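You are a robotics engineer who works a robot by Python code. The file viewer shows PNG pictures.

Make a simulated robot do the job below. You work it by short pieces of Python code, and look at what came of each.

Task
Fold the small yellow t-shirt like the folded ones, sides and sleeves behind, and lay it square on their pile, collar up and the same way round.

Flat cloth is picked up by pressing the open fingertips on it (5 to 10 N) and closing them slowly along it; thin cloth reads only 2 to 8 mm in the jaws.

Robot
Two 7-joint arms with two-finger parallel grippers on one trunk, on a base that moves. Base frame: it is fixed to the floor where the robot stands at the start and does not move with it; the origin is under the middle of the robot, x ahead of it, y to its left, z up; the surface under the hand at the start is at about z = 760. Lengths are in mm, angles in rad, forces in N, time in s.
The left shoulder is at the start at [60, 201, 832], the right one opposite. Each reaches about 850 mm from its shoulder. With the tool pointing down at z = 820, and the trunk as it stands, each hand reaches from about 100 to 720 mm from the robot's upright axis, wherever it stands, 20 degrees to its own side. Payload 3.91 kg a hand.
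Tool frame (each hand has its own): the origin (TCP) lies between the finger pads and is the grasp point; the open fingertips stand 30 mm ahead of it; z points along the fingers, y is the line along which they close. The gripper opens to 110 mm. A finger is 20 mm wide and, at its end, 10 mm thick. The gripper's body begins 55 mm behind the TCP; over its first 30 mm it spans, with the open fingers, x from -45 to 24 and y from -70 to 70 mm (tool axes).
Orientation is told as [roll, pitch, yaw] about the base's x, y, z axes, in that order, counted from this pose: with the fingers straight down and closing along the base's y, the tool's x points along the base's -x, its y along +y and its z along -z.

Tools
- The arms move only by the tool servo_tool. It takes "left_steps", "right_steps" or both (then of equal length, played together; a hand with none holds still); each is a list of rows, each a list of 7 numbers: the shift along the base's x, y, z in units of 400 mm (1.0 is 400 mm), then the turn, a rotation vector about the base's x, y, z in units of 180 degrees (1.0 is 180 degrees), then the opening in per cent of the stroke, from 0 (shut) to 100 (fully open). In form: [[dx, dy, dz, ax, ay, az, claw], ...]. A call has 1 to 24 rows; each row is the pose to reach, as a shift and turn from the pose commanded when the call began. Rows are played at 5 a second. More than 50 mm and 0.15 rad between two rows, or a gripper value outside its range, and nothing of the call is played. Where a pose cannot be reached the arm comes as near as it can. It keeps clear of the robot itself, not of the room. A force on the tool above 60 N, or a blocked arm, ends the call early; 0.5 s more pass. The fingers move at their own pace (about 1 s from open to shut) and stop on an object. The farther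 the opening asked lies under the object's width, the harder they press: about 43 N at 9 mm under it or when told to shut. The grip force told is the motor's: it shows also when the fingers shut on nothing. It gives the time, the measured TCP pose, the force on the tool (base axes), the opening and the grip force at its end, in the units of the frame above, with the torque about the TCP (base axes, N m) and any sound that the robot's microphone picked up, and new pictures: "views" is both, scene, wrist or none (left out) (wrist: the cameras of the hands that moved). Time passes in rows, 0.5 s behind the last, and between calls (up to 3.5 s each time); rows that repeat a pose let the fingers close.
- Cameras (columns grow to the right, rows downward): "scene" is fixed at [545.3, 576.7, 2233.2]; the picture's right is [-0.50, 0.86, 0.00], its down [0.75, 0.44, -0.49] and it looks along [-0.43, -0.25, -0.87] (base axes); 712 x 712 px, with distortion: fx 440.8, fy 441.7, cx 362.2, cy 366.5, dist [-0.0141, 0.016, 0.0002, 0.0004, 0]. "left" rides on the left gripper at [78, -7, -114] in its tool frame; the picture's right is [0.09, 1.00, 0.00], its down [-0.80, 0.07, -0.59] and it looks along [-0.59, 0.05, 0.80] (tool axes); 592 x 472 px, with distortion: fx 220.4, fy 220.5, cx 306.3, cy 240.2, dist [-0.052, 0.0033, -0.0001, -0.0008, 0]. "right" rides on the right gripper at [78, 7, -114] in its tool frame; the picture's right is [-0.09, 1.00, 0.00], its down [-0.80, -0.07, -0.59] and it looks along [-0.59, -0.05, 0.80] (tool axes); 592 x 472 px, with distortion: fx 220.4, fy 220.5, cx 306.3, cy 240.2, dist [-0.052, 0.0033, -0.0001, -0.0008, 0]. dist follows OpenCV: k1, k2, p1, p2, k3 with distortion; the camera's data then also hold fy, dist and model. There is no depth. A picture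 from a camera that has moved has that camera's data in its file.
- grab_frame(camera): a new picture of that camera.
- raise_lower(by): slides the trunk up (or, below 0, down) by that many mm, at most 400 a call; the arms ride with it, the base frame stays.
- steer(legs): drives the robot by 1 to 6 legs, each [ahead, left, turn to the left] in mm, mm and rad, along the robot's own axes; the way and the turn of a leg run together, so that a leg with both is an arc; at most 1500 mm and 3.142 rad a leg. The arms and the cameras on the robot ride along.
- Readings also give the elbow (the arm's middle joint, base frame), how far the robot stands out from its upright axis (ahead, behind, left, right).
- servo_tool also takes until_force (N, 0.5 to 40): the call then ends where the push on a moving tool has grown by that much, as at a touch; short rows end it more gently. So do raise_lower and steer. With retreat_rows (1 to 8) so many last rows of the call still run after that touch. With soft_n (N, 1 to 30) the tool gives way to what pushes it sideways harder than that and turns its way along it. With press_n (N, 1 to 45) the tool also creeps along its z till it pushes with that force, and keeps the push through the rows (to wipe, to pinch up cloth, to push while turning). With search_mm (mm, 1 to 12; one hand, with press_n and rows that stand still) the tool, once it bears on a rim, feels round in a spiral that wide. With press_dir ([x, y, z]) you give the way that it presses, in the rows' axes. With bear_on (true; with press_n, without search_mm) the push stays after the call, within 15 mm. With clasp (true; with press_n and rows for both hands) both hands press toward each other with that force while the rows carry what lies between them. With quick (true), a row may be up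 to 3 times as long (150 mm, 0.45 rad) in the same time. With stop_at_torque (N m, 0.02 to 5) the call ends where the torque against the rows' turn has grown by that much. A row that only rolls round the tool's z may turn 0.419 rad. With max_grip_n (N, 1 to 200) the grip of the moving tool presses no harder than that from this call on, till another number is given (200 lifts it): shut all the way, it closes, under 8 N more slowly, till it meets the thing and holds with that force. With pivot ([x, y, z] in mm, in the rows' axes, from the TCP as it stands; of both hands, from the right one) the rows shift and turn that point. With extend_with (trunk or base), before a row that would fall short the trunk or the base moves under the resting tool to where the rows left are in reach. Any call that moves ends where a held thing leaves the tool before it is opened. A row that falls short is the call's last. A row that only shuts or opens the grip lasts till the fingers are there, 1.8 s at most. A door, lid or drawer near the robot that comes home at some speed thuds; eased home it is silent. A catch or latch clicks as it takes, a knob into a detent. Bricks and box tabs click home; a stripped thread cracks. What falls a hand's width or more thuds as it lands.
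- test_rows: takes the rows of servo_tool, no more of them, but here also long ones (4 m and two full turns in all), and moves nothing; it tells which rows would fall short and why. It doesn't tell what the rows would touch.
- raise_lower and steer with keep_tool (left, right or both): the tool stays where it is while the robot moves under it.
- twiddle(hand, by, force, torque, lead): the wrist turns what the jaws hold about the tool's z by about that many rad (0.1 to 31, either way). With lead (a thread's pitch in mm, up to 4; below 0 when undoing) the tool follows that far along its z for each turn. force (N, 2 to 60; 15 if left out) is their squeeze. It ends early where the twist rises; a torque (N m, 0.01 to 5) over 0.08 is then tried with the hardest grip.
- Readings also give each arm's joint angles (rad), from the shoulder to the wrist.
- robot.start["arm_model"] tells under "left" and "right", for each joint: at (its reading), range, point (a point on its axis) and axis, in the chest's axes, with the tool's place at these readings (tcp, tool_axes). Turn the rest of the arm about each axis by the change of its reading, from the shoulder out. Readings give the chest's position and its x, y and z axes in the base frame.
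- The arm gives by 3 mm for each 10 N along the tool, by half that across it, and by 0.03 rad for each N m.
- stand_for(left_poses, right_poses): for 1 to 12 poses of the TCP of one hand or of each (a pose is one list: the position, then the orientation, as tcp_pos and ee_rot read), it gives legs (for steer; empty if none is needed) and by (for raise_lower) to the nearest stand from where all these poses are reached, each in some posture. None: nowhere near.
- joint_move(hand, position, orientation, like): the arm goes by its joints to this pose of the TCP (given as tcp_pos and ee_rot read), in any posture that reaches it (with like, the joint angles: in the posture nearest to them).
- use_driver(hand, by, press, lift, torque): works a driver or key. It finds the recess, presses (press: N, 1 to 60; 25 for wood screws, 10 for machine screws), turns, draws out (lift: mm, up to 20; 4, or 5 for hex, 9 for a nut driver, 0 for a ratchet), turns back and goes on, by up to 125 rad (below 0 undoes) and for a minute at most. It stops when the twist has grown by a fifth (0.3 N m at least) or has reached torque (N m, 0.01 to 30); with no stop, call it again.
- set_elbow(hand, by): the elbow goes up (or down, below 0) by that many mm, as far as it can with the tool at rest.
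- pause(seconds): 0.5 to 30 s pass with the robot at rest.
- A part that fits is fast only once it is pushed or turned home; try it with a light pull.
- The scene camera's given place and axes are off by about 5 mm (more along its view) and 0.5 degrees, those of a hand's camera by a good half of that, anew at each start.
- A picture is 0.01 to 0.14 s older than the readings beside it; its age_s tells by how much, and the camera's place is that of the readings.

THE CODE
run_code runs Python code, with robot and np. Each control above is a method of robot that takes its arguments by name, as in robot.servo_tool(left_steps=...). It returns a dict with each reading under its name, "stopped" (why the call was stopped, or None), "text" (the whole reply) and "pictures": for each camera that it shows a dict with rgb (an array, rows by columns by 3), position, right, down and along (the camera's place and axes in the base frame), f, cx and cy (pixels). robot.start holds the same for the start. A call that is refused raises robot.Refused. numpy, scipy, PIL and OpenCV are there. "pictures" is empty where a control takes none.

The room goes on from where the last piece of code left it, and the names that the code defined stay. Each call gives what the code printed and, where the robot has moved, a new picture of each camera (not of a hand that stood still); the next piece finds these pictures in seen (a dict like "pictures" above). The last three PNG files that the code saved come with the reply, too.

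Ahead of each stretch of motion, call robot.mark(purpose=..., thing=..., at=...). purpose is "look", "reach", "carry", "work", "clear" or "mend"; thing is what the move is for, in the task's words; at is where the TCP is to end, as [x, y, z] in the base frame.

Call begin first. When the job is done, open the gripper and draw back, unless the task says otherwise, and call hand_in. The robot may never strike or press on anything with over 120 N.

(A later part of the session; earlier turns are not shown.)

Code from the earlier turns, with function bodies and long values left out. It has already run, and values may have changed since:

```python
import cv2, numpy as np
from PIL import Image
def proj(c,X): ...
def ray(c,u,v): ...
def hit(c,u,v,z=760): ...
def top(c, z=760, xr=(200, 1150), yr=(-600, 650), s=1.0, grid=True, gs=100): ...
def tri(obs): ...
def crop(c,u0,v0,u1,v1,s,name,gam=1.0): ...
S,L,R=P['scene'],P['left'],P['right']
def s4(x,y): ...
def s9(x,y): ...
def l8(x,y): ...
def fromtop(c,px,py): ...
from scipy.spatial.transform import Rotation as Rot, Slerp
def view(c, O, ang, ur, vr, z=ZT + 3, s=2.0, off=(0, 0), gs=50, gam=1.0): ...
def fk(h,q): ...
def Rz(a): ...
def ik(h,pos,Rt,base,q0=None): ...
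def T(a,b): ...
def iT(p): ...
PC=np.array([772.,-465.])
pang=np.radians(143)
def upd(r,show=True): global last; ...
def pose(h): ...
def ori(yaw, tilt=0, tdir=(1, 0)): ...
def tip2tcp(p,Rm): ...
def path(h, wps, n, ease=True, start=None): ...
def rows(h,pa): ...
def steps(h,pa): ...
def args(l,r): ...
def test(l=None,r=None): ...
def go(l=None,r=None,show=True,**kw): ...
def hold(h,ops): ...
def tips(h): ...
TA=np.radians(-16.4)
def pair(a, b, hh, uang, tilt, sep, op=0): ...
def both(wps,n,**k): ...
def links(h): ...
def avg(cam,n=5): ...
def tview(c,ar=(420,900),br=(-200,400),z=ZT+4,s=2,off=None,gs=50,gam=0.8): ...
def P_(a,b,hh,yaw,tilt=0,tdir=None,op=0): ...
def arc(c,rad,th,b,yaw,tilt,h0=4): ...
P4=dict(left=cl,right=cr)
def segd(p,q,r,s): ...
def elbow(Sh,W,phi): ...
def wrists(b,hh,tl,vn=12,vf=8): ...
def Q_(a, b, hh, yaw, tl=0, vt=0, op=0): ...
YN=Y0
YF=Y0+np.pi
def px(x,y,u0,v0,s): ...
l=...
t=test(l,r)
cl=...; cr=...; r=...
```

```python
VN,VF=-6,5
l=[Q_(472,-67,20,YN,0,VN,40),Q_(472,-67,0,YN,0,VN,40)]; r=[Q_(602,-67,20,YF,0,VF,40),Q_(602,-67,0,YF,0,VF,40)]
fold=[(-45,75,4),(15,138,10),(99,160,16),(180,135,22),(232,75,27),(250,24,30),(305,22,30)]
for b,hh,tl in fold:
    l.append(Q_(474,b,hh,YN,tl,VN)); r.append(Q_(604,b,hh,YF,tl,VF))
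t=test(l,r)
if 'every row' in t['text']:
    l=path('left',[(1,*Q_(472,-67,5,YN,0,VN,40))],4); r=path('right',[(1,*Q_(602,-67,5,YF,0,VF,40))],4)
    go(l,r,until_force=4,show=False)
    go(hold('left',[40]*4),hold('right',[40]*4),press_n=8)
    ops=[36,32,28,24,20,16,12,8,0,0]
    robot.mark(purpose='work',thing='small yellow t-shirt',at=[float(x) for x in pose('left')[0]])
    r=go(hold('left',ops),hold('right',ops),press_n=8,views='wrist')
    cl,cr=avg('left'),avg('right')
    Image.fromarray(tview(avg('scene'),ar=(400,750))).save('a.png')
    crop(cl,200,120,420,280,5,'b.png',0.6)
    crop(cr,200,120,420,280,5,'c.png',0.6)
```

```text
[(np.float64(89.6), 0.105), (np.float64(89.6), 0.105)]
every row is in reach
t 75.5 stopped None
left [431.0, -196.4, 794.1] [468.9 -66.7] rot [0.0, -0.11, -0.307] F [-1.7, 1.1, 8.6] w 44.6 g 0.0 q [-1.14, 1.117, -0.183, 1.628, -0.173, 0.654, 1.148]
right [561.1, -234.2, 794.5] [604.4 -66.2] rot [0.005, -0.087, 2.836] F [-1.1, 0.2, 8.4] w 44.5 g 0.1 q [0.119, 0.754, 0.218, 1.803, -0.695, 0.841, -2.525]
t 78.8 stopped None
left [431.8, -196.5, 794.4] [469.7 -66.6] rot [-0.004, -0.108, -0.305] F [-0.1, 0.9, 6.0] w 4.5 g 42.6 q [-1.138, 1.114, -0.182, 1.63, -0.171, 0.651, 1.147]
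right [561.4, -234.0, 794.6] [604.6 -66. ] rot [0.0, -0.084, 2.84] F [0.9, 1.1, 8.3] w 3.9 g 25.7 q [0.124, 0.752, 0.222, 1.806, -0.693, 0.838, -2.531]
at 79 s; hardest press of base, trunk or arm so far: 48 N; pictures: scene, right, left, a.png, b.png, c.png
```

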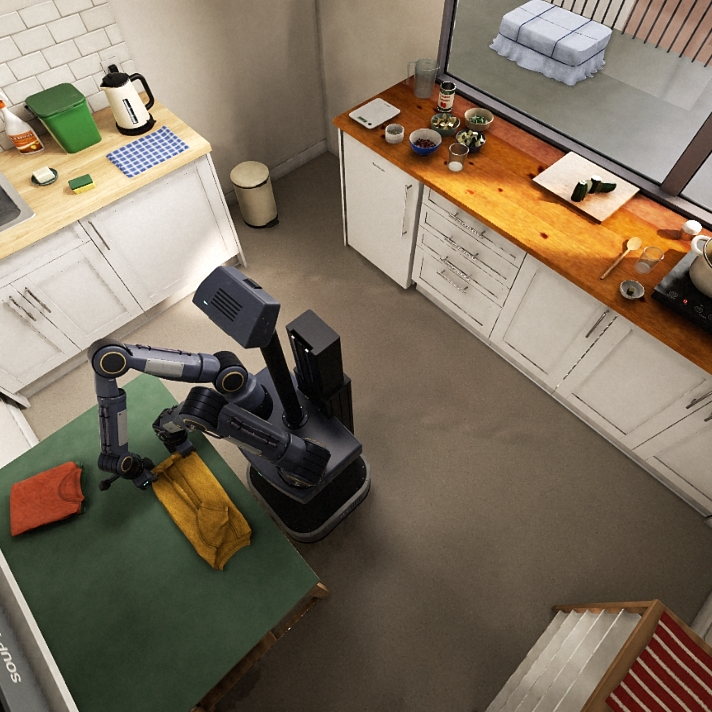

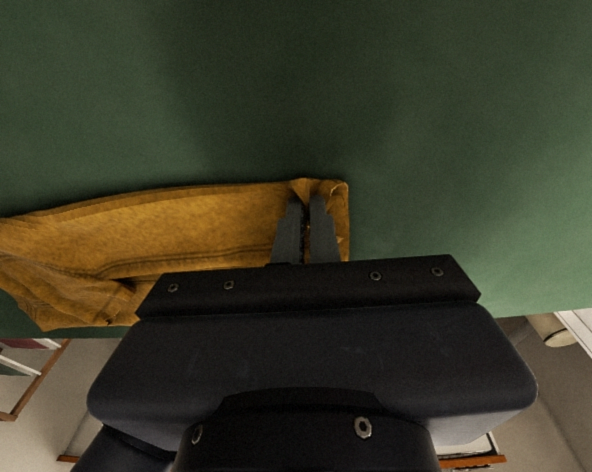

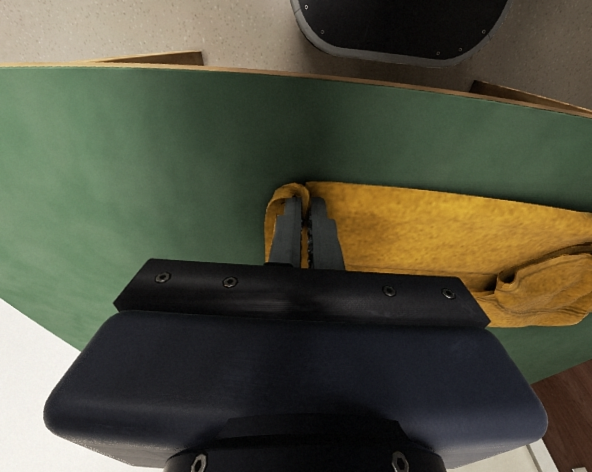

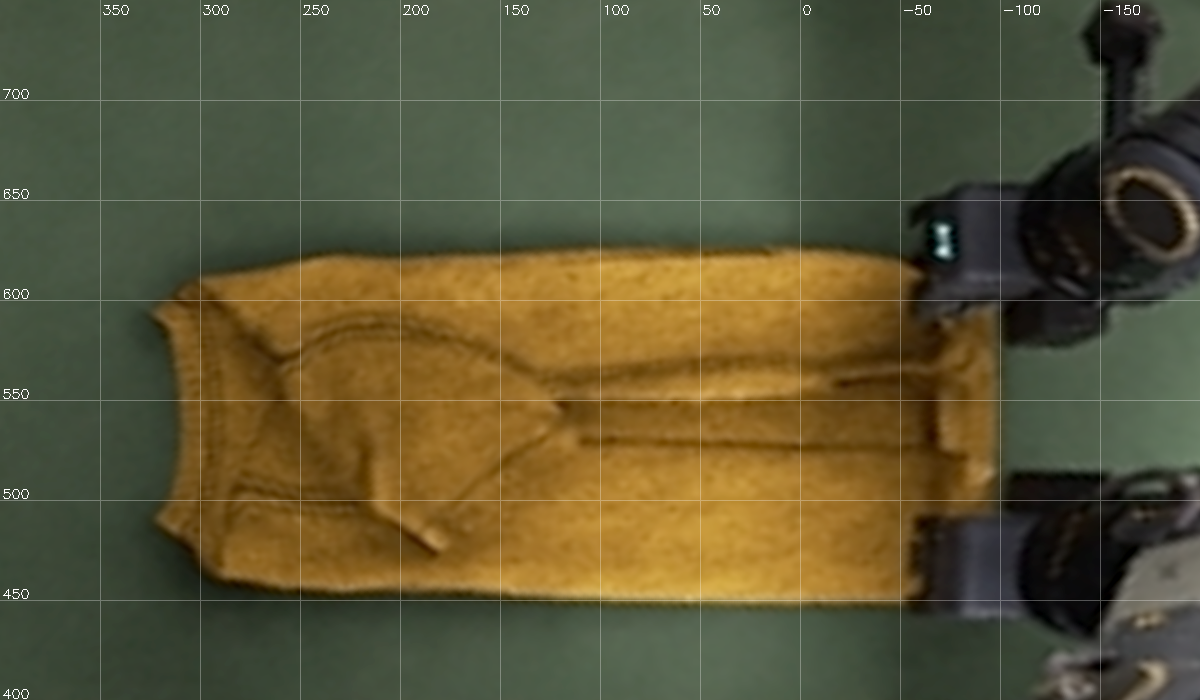

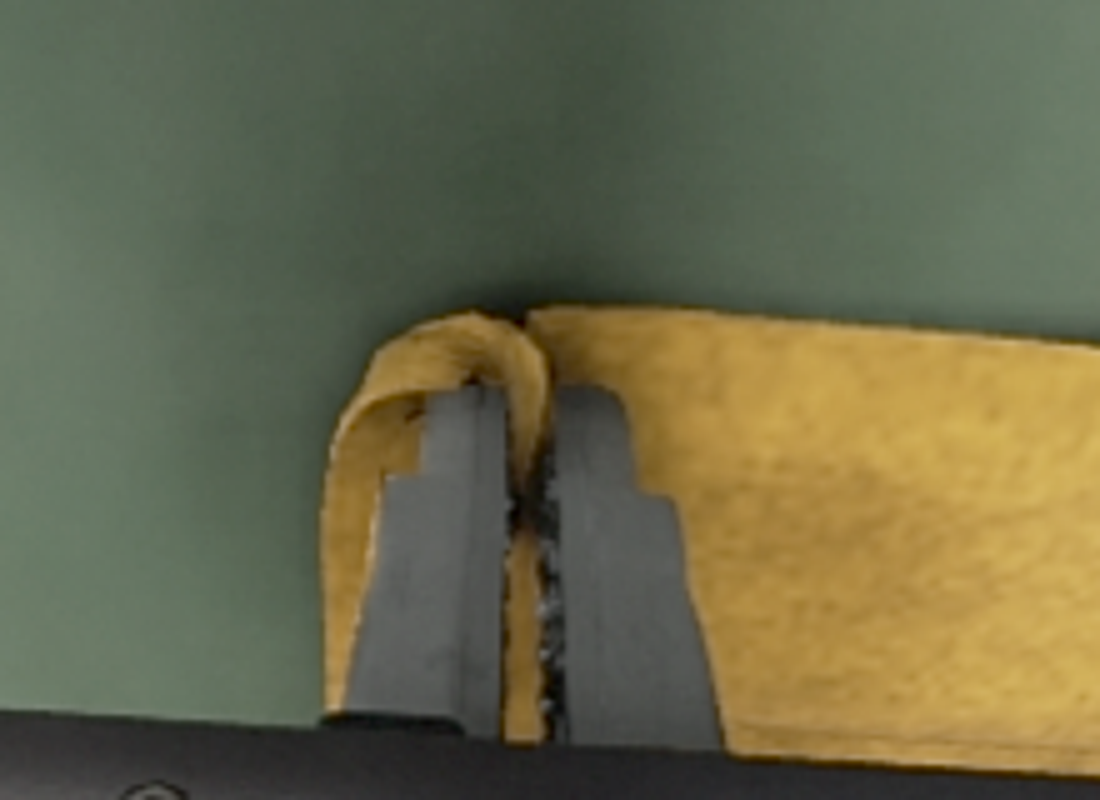

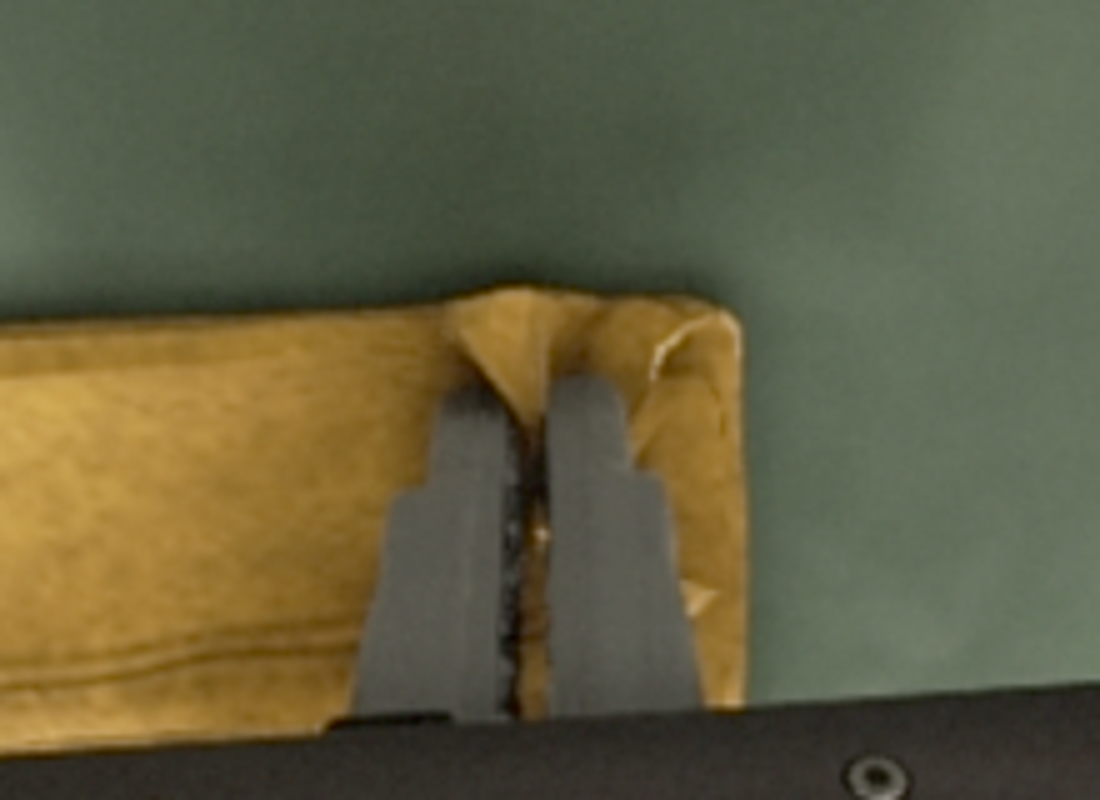

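```python
fold=[(0.17,-45,72,4),(0.34,15,134,10),(0.51,100,158,16),(0.68,183,134,22),(0.86,238,76,27),(1,256,30,30)]
l=path('left',[(t_,*Q_(472+5*t_,b,hh,YN,tl,VN)) for t_,b,hh,tl in fold],20)
r=path('right',[(t_,*Q_(602+5*t_,b,hh,YF,tl,VF)) for t_,b,hh,tl in fold],20)
t=test(l,r)
if 'every row' in t['text']:
    robot.mark(purpose='work',thing='small yellow t-shirt',at=[float(x) for x in l[-1][0]])
    r=go(l,r,views='wrist')
    cl,cr=avg('left'),avg('right')
    Image.fromarray(tview(avg('scene'),ar=(400,750))).save('a.png')
    crop(cl,120,100,460,290,4,'b.png',0.6)
    crop(cr,160,100,500,290,4,'c.png',0.6)
```

```text
[(np.float64(33.6), 0.038), (np.float64(33.6), 0.038)]
every row is in reach
t 83.8 stopped None
left [531.7, 127.3, 814.1] [474.1 272.2] rot [-0.525, -0.091, -0.25] F [0.2, 0.2, 0.2] w 4.4 g 42.9 q [0.264, 0.438, 0.04, 2.388, 0.604, 0.307, -0.81]
right [660.7, 87.6, 814.9] [609.1 270.6] rot [0.532, -0.077, 2.789] F [0.3, 0.3, 0.3] w 3.5 g 42.9 q [-0.733, 1.525, 0.218, 0.679, -0.686, 1.744, -2.075]
at 84 s; hardest press of base, trunk or arm so far: 48 N; pictures: scene, right, left, a.png, b.png, c.png
```

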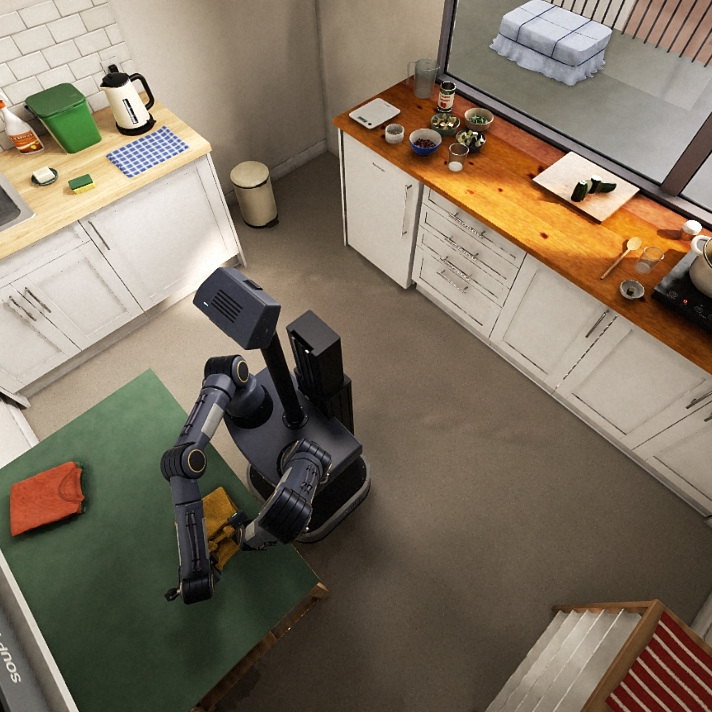

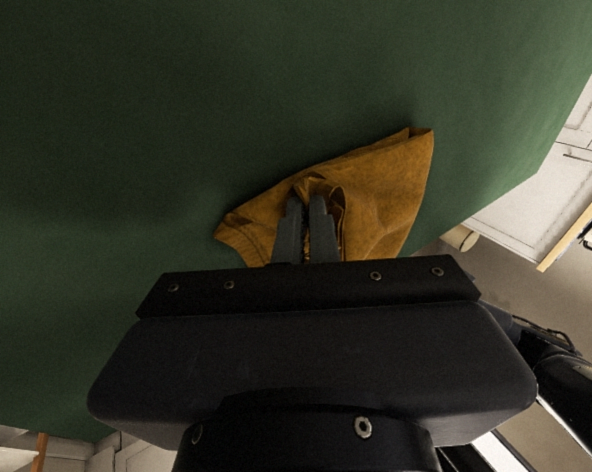

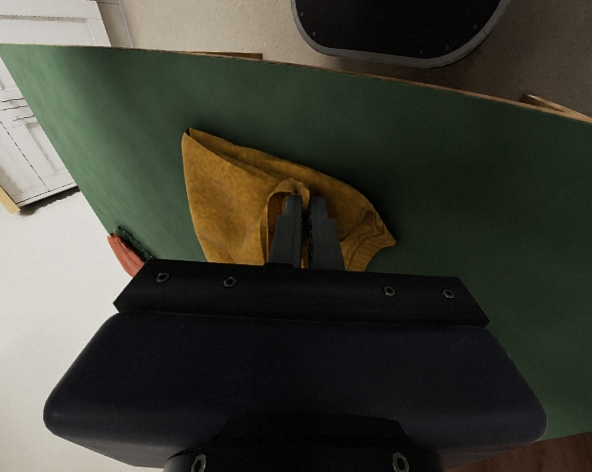

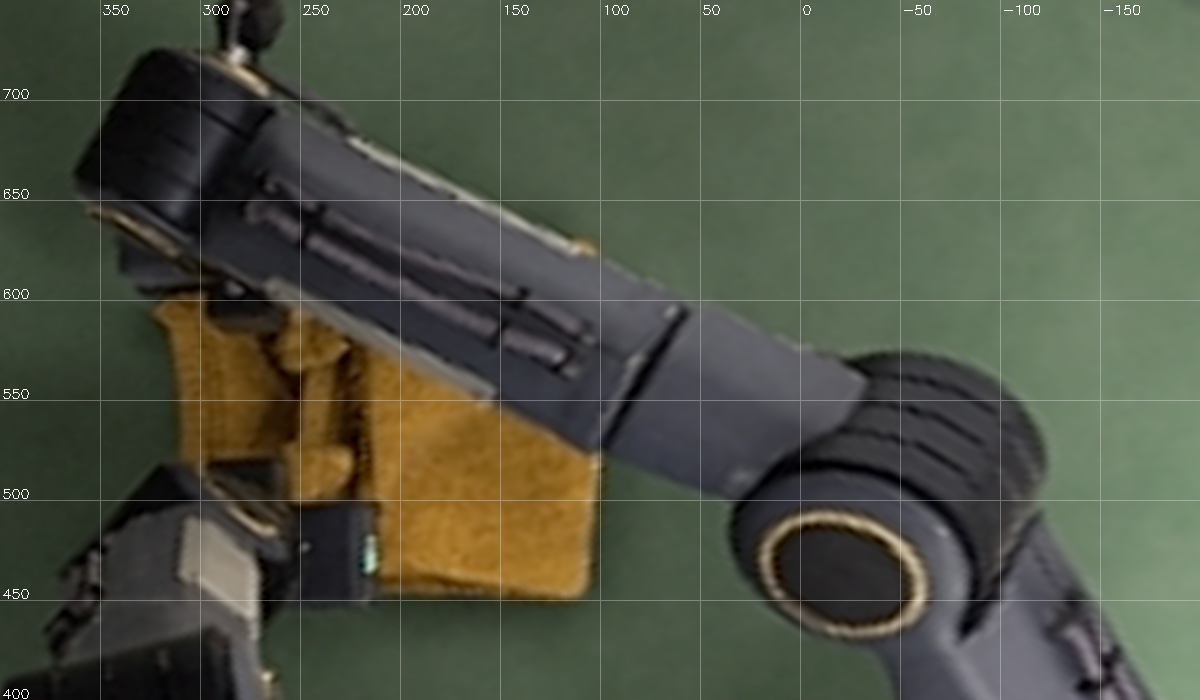

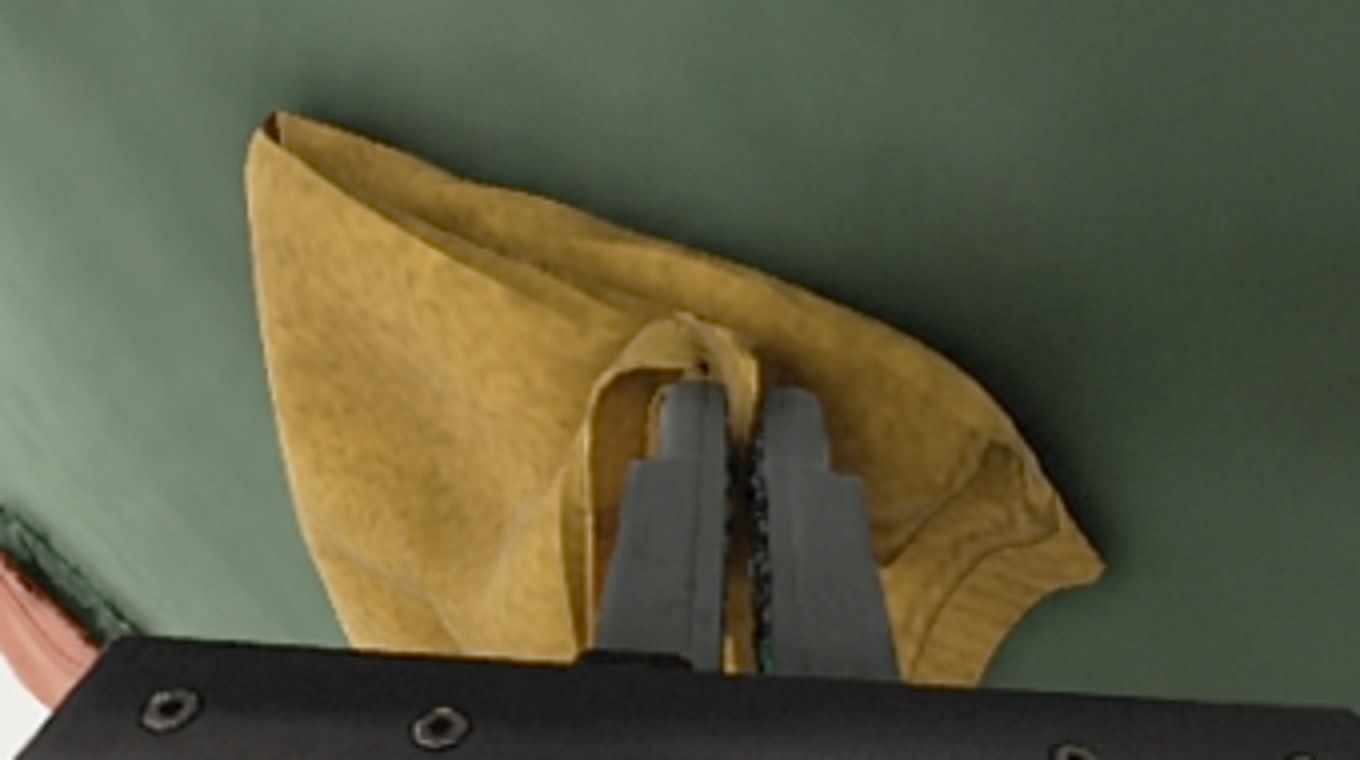

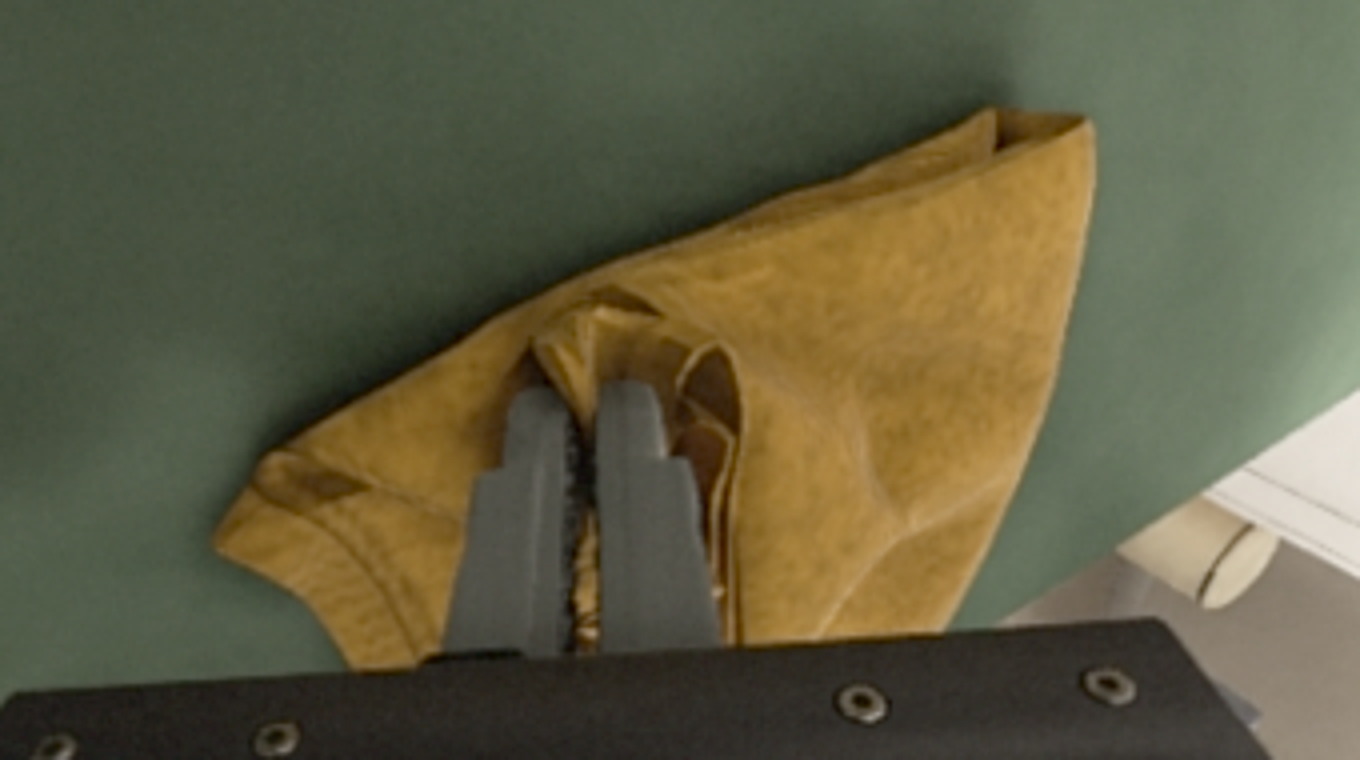

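```python
st=[(0.14,262,27,24,14),(0.36,281,25,6,45),(0.52,289,19.5,-4,45),(1,332,16.5,-4,45)]
l=path('left',[(t_,*Q_(477,b,hh,YN,tl,VN,o)) for t_,b,hh,tl,o in st],15,ease=False)
r=path('right',[(t_,*Q_(605,b,hh+1,YF,tl,VF,o)) for t_,b,hh,tl,o in st],15,ease=False)
t=test(l,r)
if 'every row' in t['text']:
    robot.mark(purpose='work',thing='small yellow t-shirt',at=[float(x) for x in l[-1][0]])
    r=go(l,r,views='wrist')
    cl,cr=avg('left'),avg('right')
    Image.fromarray(tview(avg('scene'),ar=(400,750))).save('a.png')
    crop(cl,0,100,400,290,3,'b.png',0.6)
    crop(cr,200,100,592,290,3,'c.png',0.6)
```

```text
[(np.float64(9.1), 0.095), (np.float64(9.2), 0.095)]
every row is in reach
t 87.3 stopped None
left [548.0, 182.0, 808.5] [474.3 329.3] rot [0.072, -0.105, -0.314] F [0.0, 0.0, 0.2] w 49.9 g 0.1 q [-0.775, 0.606, -0.857, 2.414, 0.12, 0.202, -0.122]
right [676.1, 144.2, 809.1] [607.9 329.2] rot [-0.07, -0.091, 2.841] F [0.1, -0.5, -0.2] w 49.9 g 0.1 q [-0.562, 1.346, 0.401, 1.012, -0.599, 1.157, -2.059]
at 88 s; hardest press of base, trunk or arm so far: 48 N; pictures: scene, right, left, a.png, b.png, c.png
```

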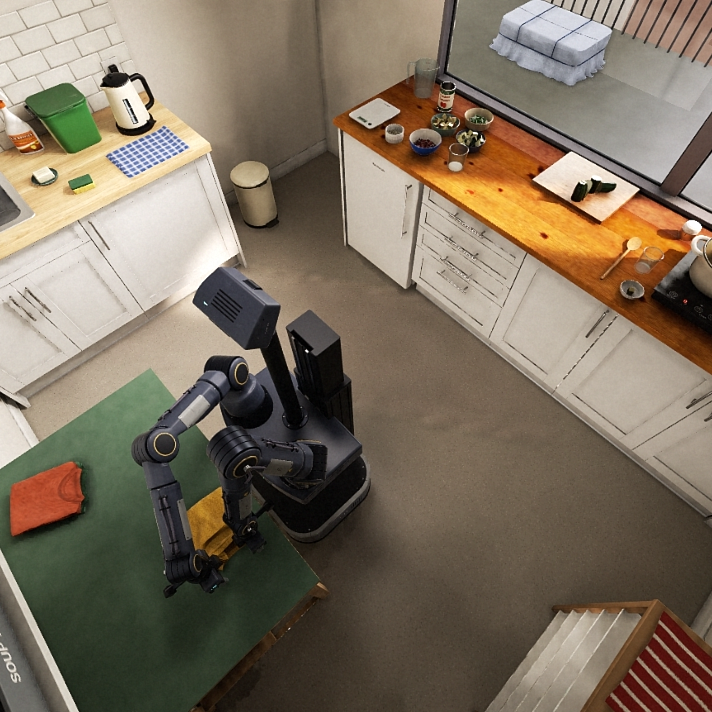

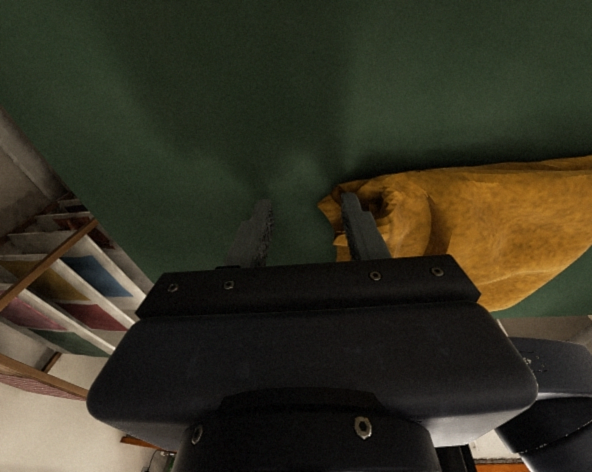

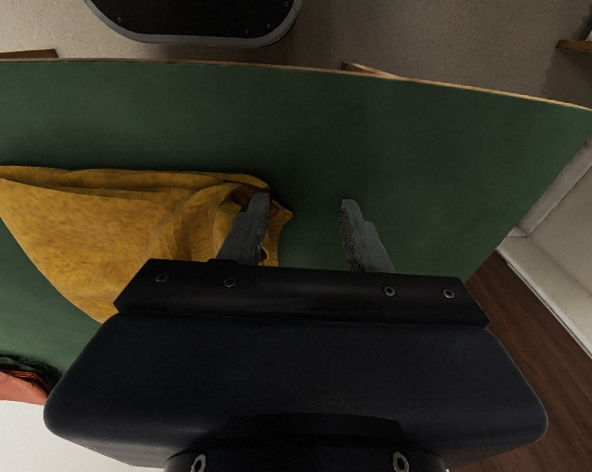

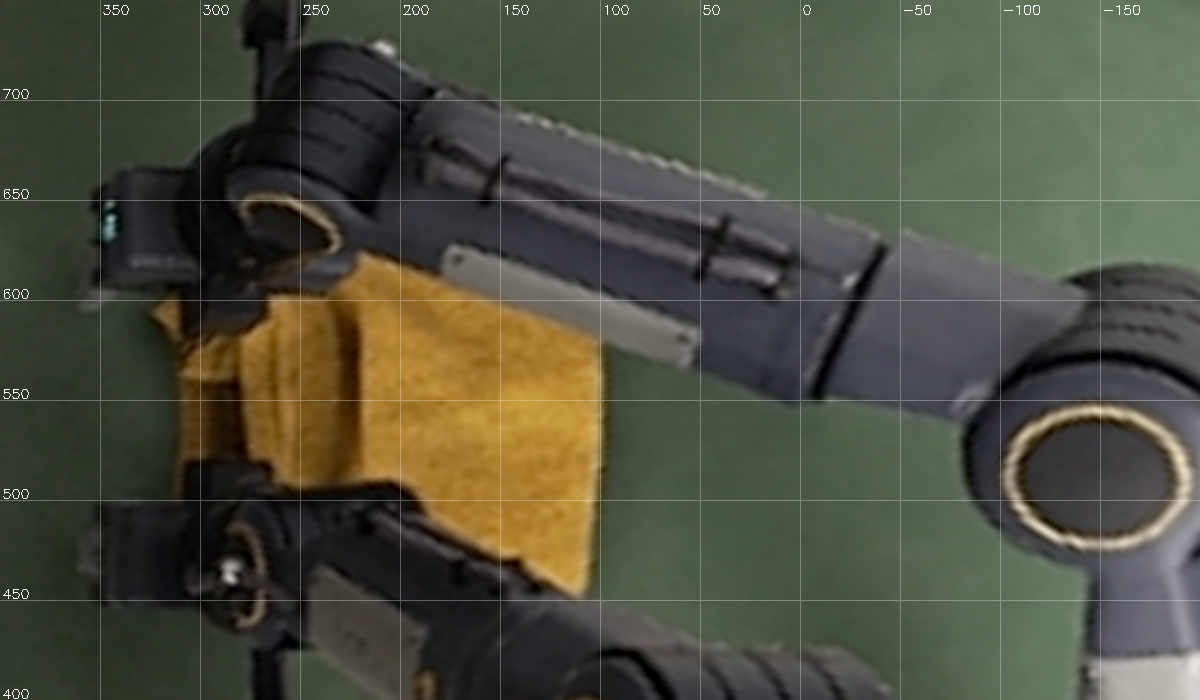

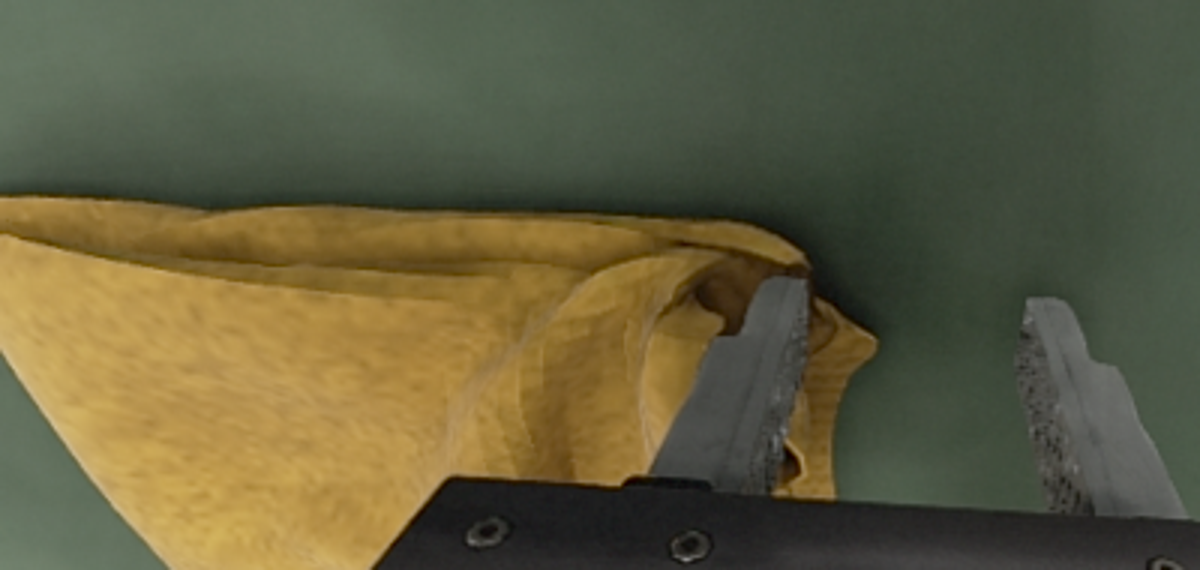

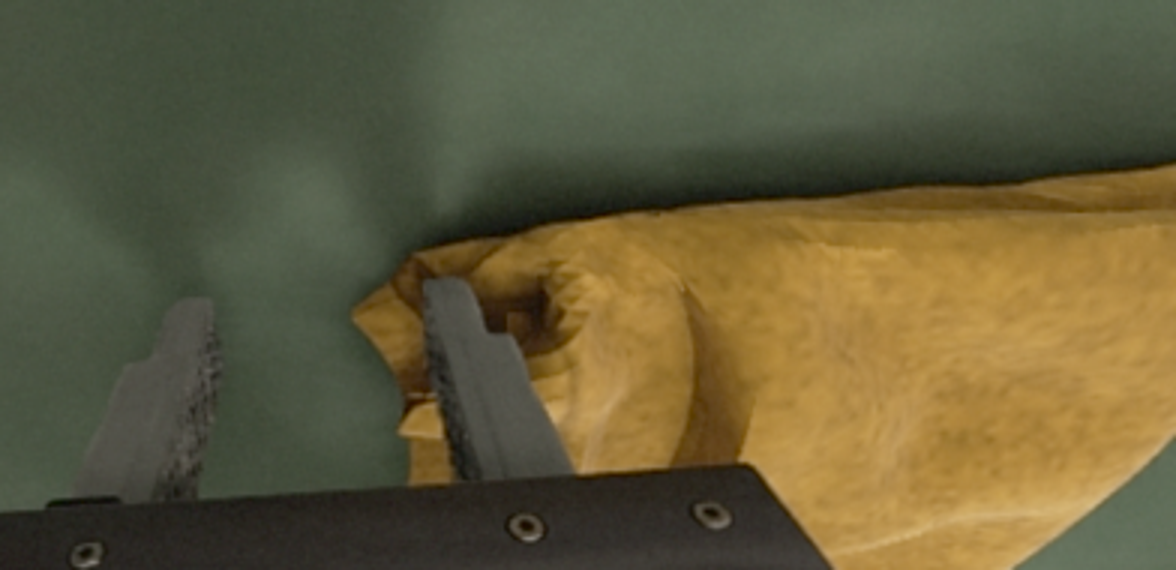

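```python
P5=dict(left=cl,right=cr)
crop(P4['left'],0,0,260,320,3,'a.png',0.55)
crop(P4['right'],380,60,592,400,3,'b.png',0.55)
crop(cl,0,0,592,120,2,'c.png',0.6)
print('right leg foot',[iT(hit(R,u,v,0)) for u,v in [(230,78),(230,88)]])
print('right leg foot L',[iT(hit(L,u,v,0)) for u,v in [(128,23),(129,35)]])
print('left leg foot',[iT(hit(R,u,v,0)) for u,v in [(426,127),(421,133)]])
for z in (200,250,300):
    print(z,'base sides at start',np.round(hit(R,286,5,z)),np.round(hit(R,441,3,z)),np.round(hit(S,376,440,z)),np.round(hit(S,259,440,z)))
```

```text
right leg foot [array([ 411.4, -413.3]), array([ 448.9, -412.6])]
right leg foot L [array([ 414.7, -426.3]), array([ 453. , -422.8])]
left leg foot [array([418.6, 509. ]), array([448.9, 497.9])]
200 base sides at start [ 113. -232.  200.] [139. 252. 200.] [-132.  259.  200.] [ 154. -231.  200.]
250 base sides at start [ 124. -230.  250.] [149. 229. 250.] [-116.  266.  250.] [ 164. -212.  250.]
300 base sides at start [ 136. -227.  300.] [159. 206. 300.] [-99. 274. 300.] [ 173. -192.  300.]
at 88 s; hardest press of base, trunk or arm so far: 48 N; pictures: a.png, b.png, c.png
```

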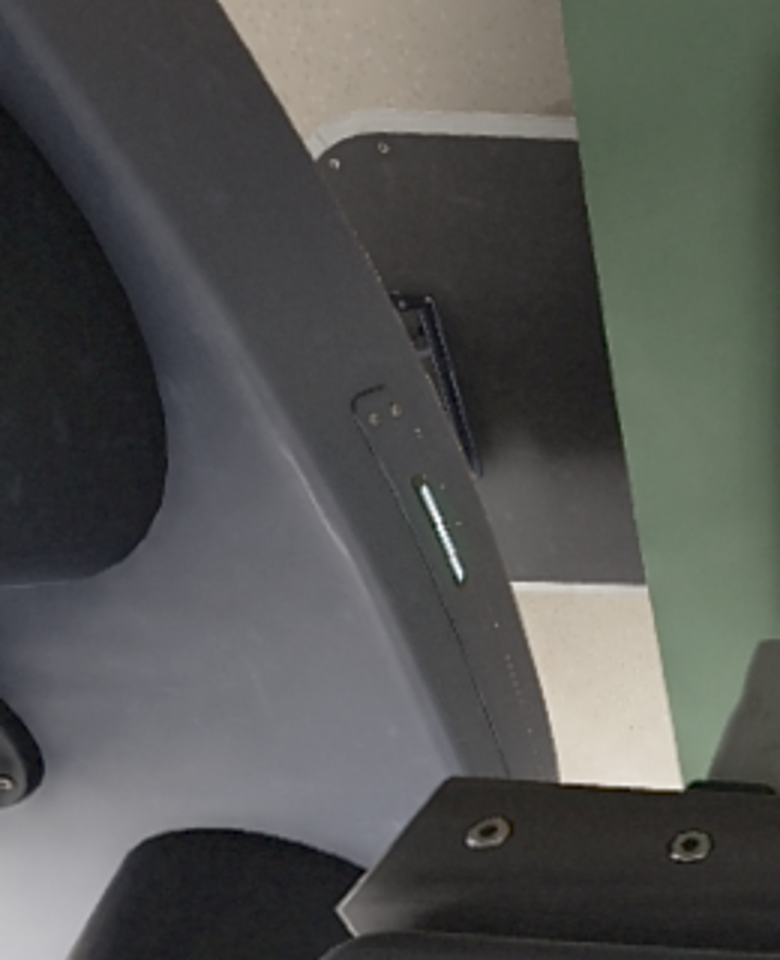

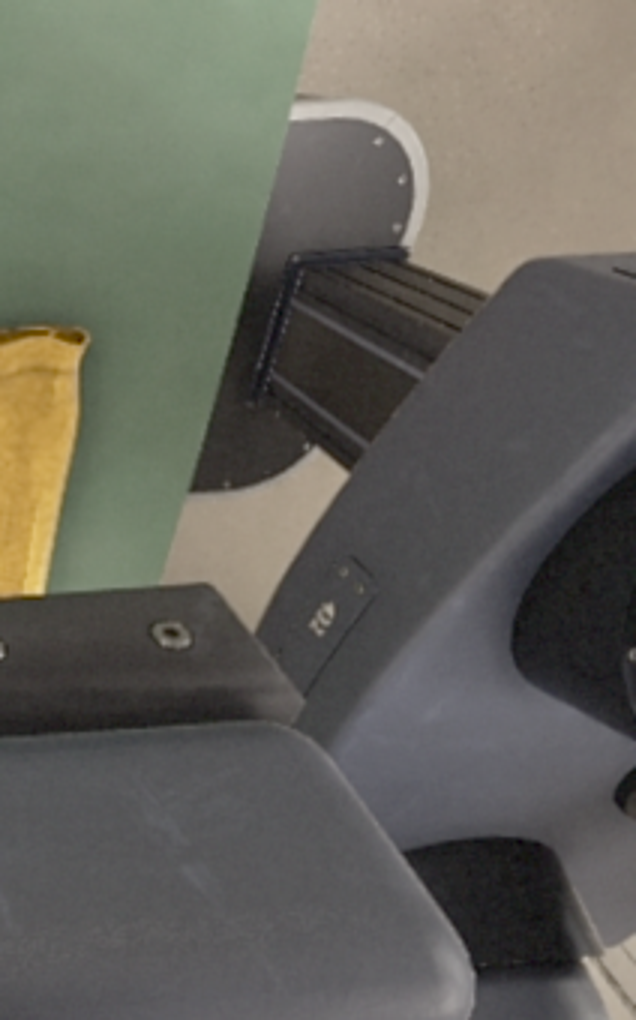

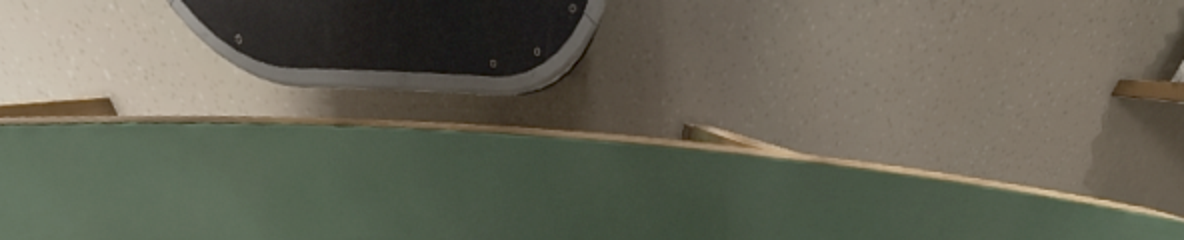

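```python
for nm,c,pts in (('L',P4['left'],[(480/3,470/3),(512/3,583/3),(545/3,700/3),(556/3,770/3)]),('R',P4['right'],[(380+350/3,60+470/3),(380+300/3,60+550/3),(380+260/3,60+625/3)])):
    print(nm,iT(c['position']),c['position'][2])
    for u,v in pts: print([(z,tuple(map(float,iT(hit(c,u,v,z))))) for z in (680,720,760,800)])
UP=np.array([np.cos(pang),np.sin(pang)]); AW=-UP; LF=np.array([-AW[1],AW[0]]); yaw_p=np.arctan2(AW[1],AW[0])
ZP=805.
def W_(s,hh,tilt,sep,vt=5,op=0,lat=0):
    # s: along the pile away from the robot, from its middle; hh over the pile's top; tilt: fingers lean away
    out=[]
    for sg in (1,-1):
        Rm=Rot.from_rotvec(np.radians(tilt)*np.cross([0,0,-1.],np.r_[AW,0])).as_matrix()@ori(yaw_p-sg*np.pi/2,vt,-sg*LF)
        out.append((tip2tcp(np.r_[PC+s*AW+(lat+sg*sep/2)*LF,ZP+hh],Rm),Rm,op))
    return out
for a0,b0,ph,bz in [(270,-110,-6,300),(290,-110,-6,300),(290,-120,-10,300),(310,-110,-6,300)]:
    base=(*T(a0,b0),TA+np.radians(ph),bz); out=[]
    for i,h in enumerate(('left','right')):
        q=np.array([0,1,0.2,1,-0.5,1,-1.3])
        for k in ((-135,235,10),(0,110,5),(90,22,3),(120,25,14)):
            w=W_(*k,135)[i]; q,e=ik(h,w[0],w[1],base,q); out.append((round(e),round(float(q[3]),2)))
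    print(a0,b0,ph,out)
```

```text
L [490.8 278.7] 1039.7
[(680, (289.6, 167.8)), (720, (312.0, 180.1)), (760, (334.4, 192.5)), (800, (356.7, 204.8))]
[(680, (289.0, 103.5)), (720, (311.5, 122.9)), (760, (333.9, 142.4)), (800, (356.3, 161.9))]
[(680, (287.4, 21.1)), (720, (310.0, 49.7)), (760, (332.6, 78.4)), (800, (355.2, 107.0))]
[(680, (279.7, -39.0)), (720, (303.1, -3.7)), (760, (326.6, 31.6)), (800, (350.1, 67.0))]
R [ 553.3 -196.7] 1024.7
[(680, (257.6, 28.8)), (720, (291.9, 2.6)), (760, (326.3, -23.6)), (800, (360.6, -49.7))]
[(680, (267.2, 87.8)), (720, (300.4, 54.8)), (760, (333.6, 21.8)), (800, (366.8, -11.2))]
[(680, (272.3, 153.9)), (720, (304.9, 113.2)), (760, (337.5, 72.5)), (800, (370.1, 31.8))]
270 -110 -6 [(0, 1.63), (0, 0.94), (22, 0.08), (13, 0.08), (0, 1.82), (0, 1.31), (0, 0.7), (0, 0.81)]
290 -110 -6 [(0, 1.7), (0, 1.06), (9, 0.08), (0, 0.12), (0, 1.89), (0, 1.41), (0, 0.86), (0, 0.95)]
290 -120 -10 [(0, 1.77), (0, 1.17), (0, 0.27), (0, 0.49), (0, 1.83), (0, 1.34), (0, 0.75), (0, 0.85)]
310 -110 -6 [(0, 1.77), (0, 1.17), (0, 0.26), (0, 0.49), (0, 1.96), (0, 1.5), (0, 0.99), (0, 1.08)]
at 88 s; hardest press of base, trunk or arm so far: 48 N; pictures: none, as the robot has not moved
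```

```python
VN,VF=-4,4
l=path('left',[(0.12,*Q_(477,340,19,YN,-4,-6,45)),(0.3,*Q_(476,335,58,YN,-5,-6,45)),(0.7,*Q_(473,190,85,YN,-8,VN,32)),(1,*Q_(471,120,52,YN,-10,VN,29))],13)
r=path('right',[(0.12,*Q_(605,340,20,YF,-4,5,45)),(0.3,*Q_(605,335,58,YF,-5,5,45)),(0.7,*Q_(605,190,85,YF,-8,VF,32)),(1,*Q_(606,118,52,YF,-10,VF,29))],13)
t=test(l,r)
if 'every row' in t['text']:
    robot.mark(purpose='reach',thing='small yellow t-shirt',at=[*map(float,T(471,115)),797.])
    r=go(l,r,views='wrist')
    cl,cr=avg('left'),avg('right')
    Image.fromarray(tview(avg('scene'),ar=(400,750),z=775)).save('a.png')
    crop(cl,200,100,592,290,3,'b.png',0.6)
    crop(cr,0,100,400,290,3,'c.png',0.6)
```

```text
[(np.float64(43.9), 0.015), (np.float64(43.7), 0.013)]
every row is in reach
t 91.5 stopped None
left [482.0, -22.0, 844.0] [468.6 115. ] rot [0.176, -0.065, -0.314] F [0.1, -0.2, -0.2] w 30.9 g 0.1 q [-1.459, 0.962, -0.843, 2.051, 0.365, 0.724, 0.414]
right [615.4, -62.5, 844.1] [608.  113.8] rot [-0.175, -0.065, 2.848] F [0.2, -0.1, -0.2] w 30.9 g 0.1 q [-0.091, 0.859, 0.436, 1.676, -0.609, 0.892, -2.265]
at 91 s; hardest press of base, trunk or arm so far: 48 N; pictures: scene, right, left, a.png, b.png, c.png
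```

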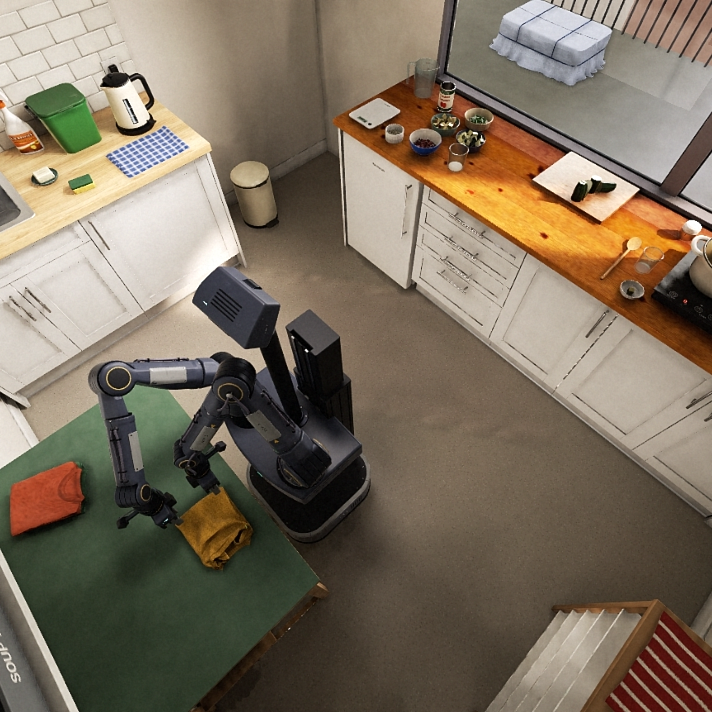

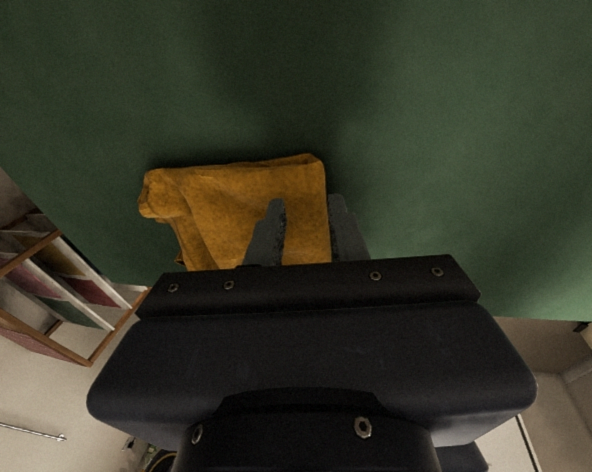

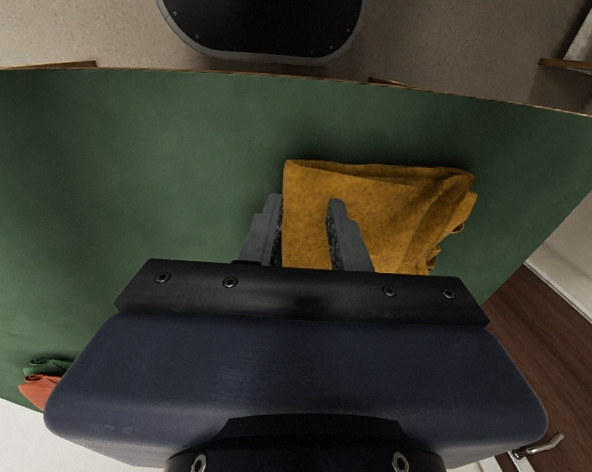

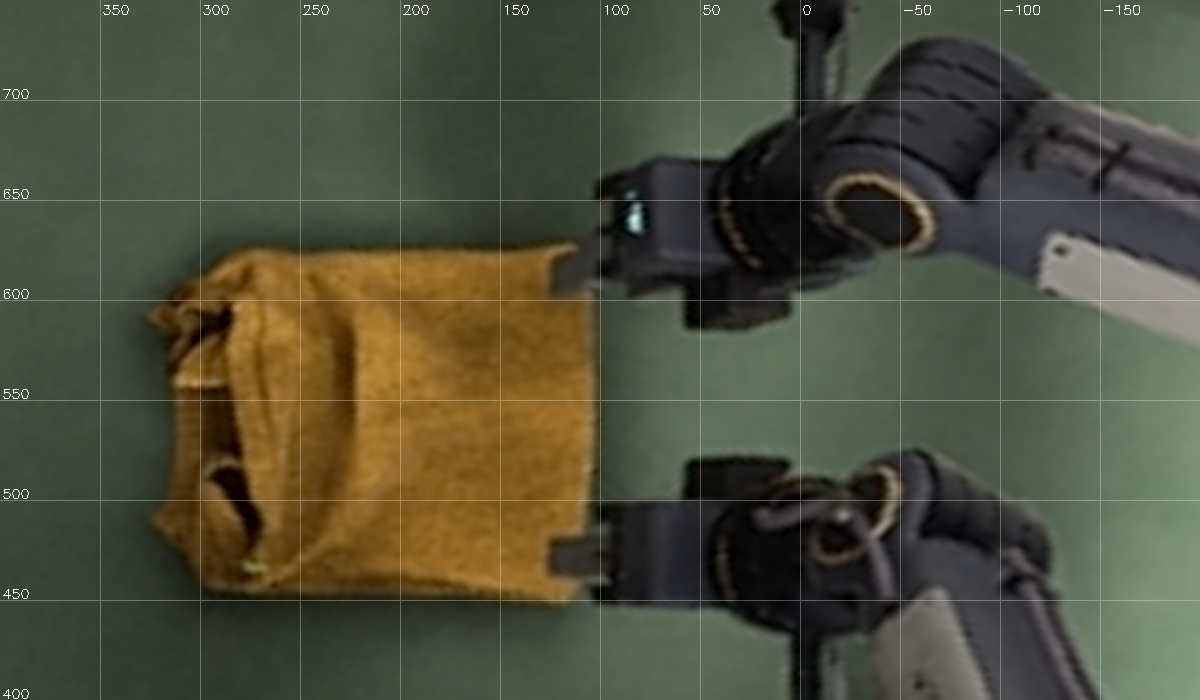

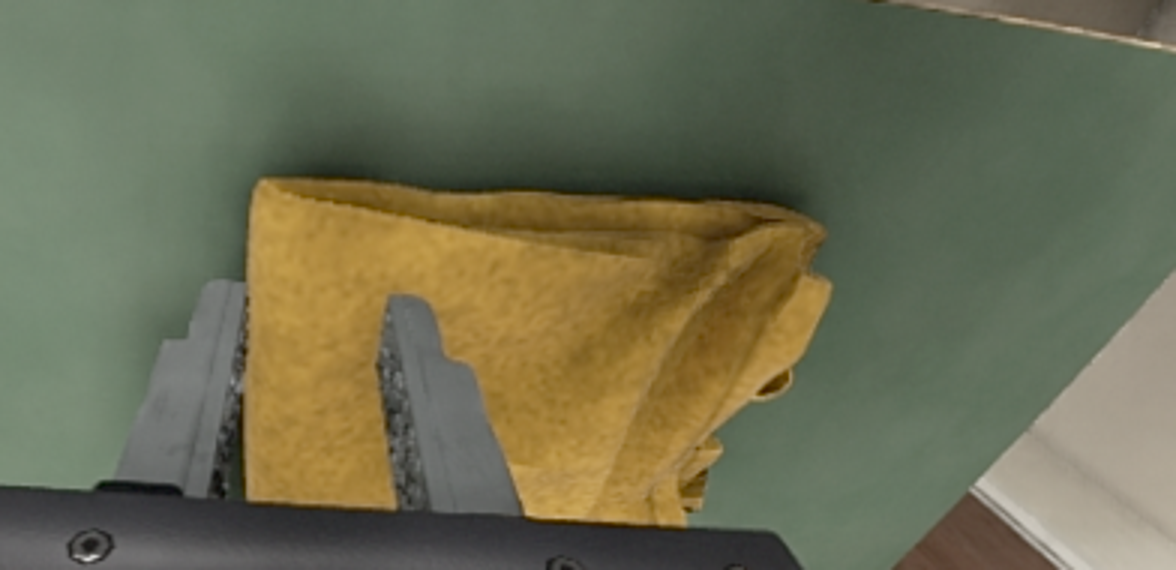

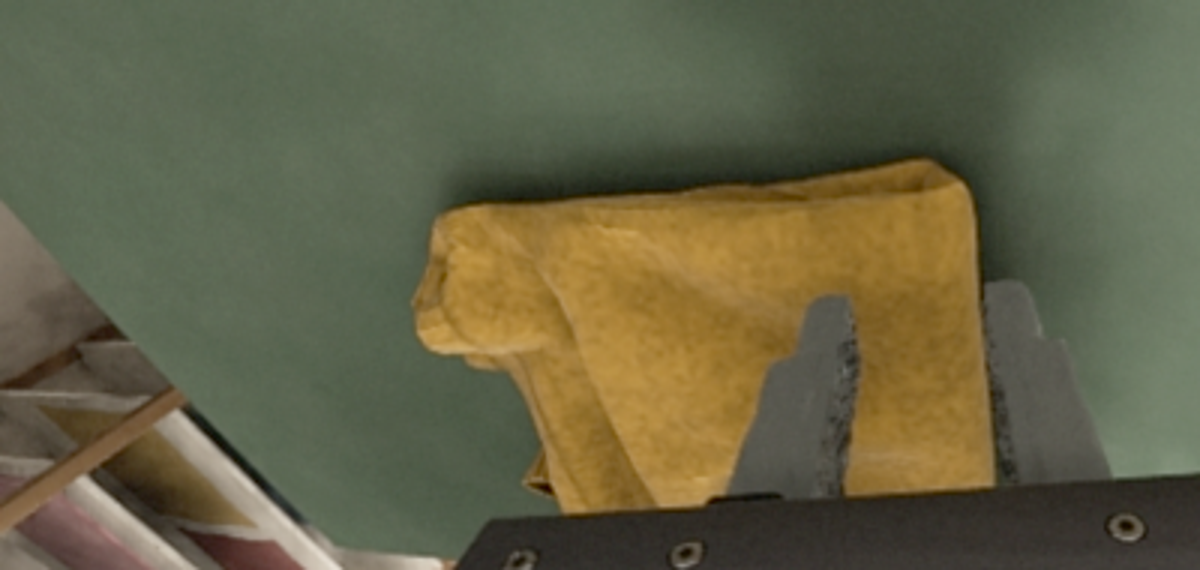

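```python
for z in (770,780):
    print(z,'L',[tuple(map(float,iT(hit(cl,*px(x,y,200,100,3),z)))) for x,y in [(258,182),(249,240),(246,300),(245,490)]])
    print(z,'R',[tuple(map(float,iT(hit(cr,*px(x,y,0,100,3),z)))) for x,y in [(925,158),(968,185),(978,260),(993,480)]])
X,e=tri([(P5['left'],*px(445,440,0,100,3)),(cl,*px(640,425,200,100,3))]); print(iT(X),X[2],e)
Image.fromarray(tview(cl,ar=(420,640),br=(60,340),z=778,s=4,gs=25,gam=0.7)).save('a.png')
Image.fromarray(tview(cr,ar=(440,660),br=(60,340),z=778,s=4,gs=25,gam=0.7)).save('b.png')
```

```text
770 L [(450.1, 109.7), (467.2, 107.3), (487.0, 106.5), (571.3, 106.1)]
770 R [(633.7, 122.9), (625.7, 111.6), (602.9, 110.0), (510.2, 108.8)]
780 L [(446.4, 108.7), (462.5, 106.4), (481.2, 105.7), (560.8, 105.3)]
780 R [(637.0, 120.9), (629.5, 110.2), (607.9, 108.7), (520.4, 107.6)]
[499.5 223.9] 809.2197045816578 [array([ 0. , 14.8]), array([ -1.1, -10.7])]
at 91 s; hardest press of base, trunk or arm so far: 48 N; pictures: a.png, b.png
```

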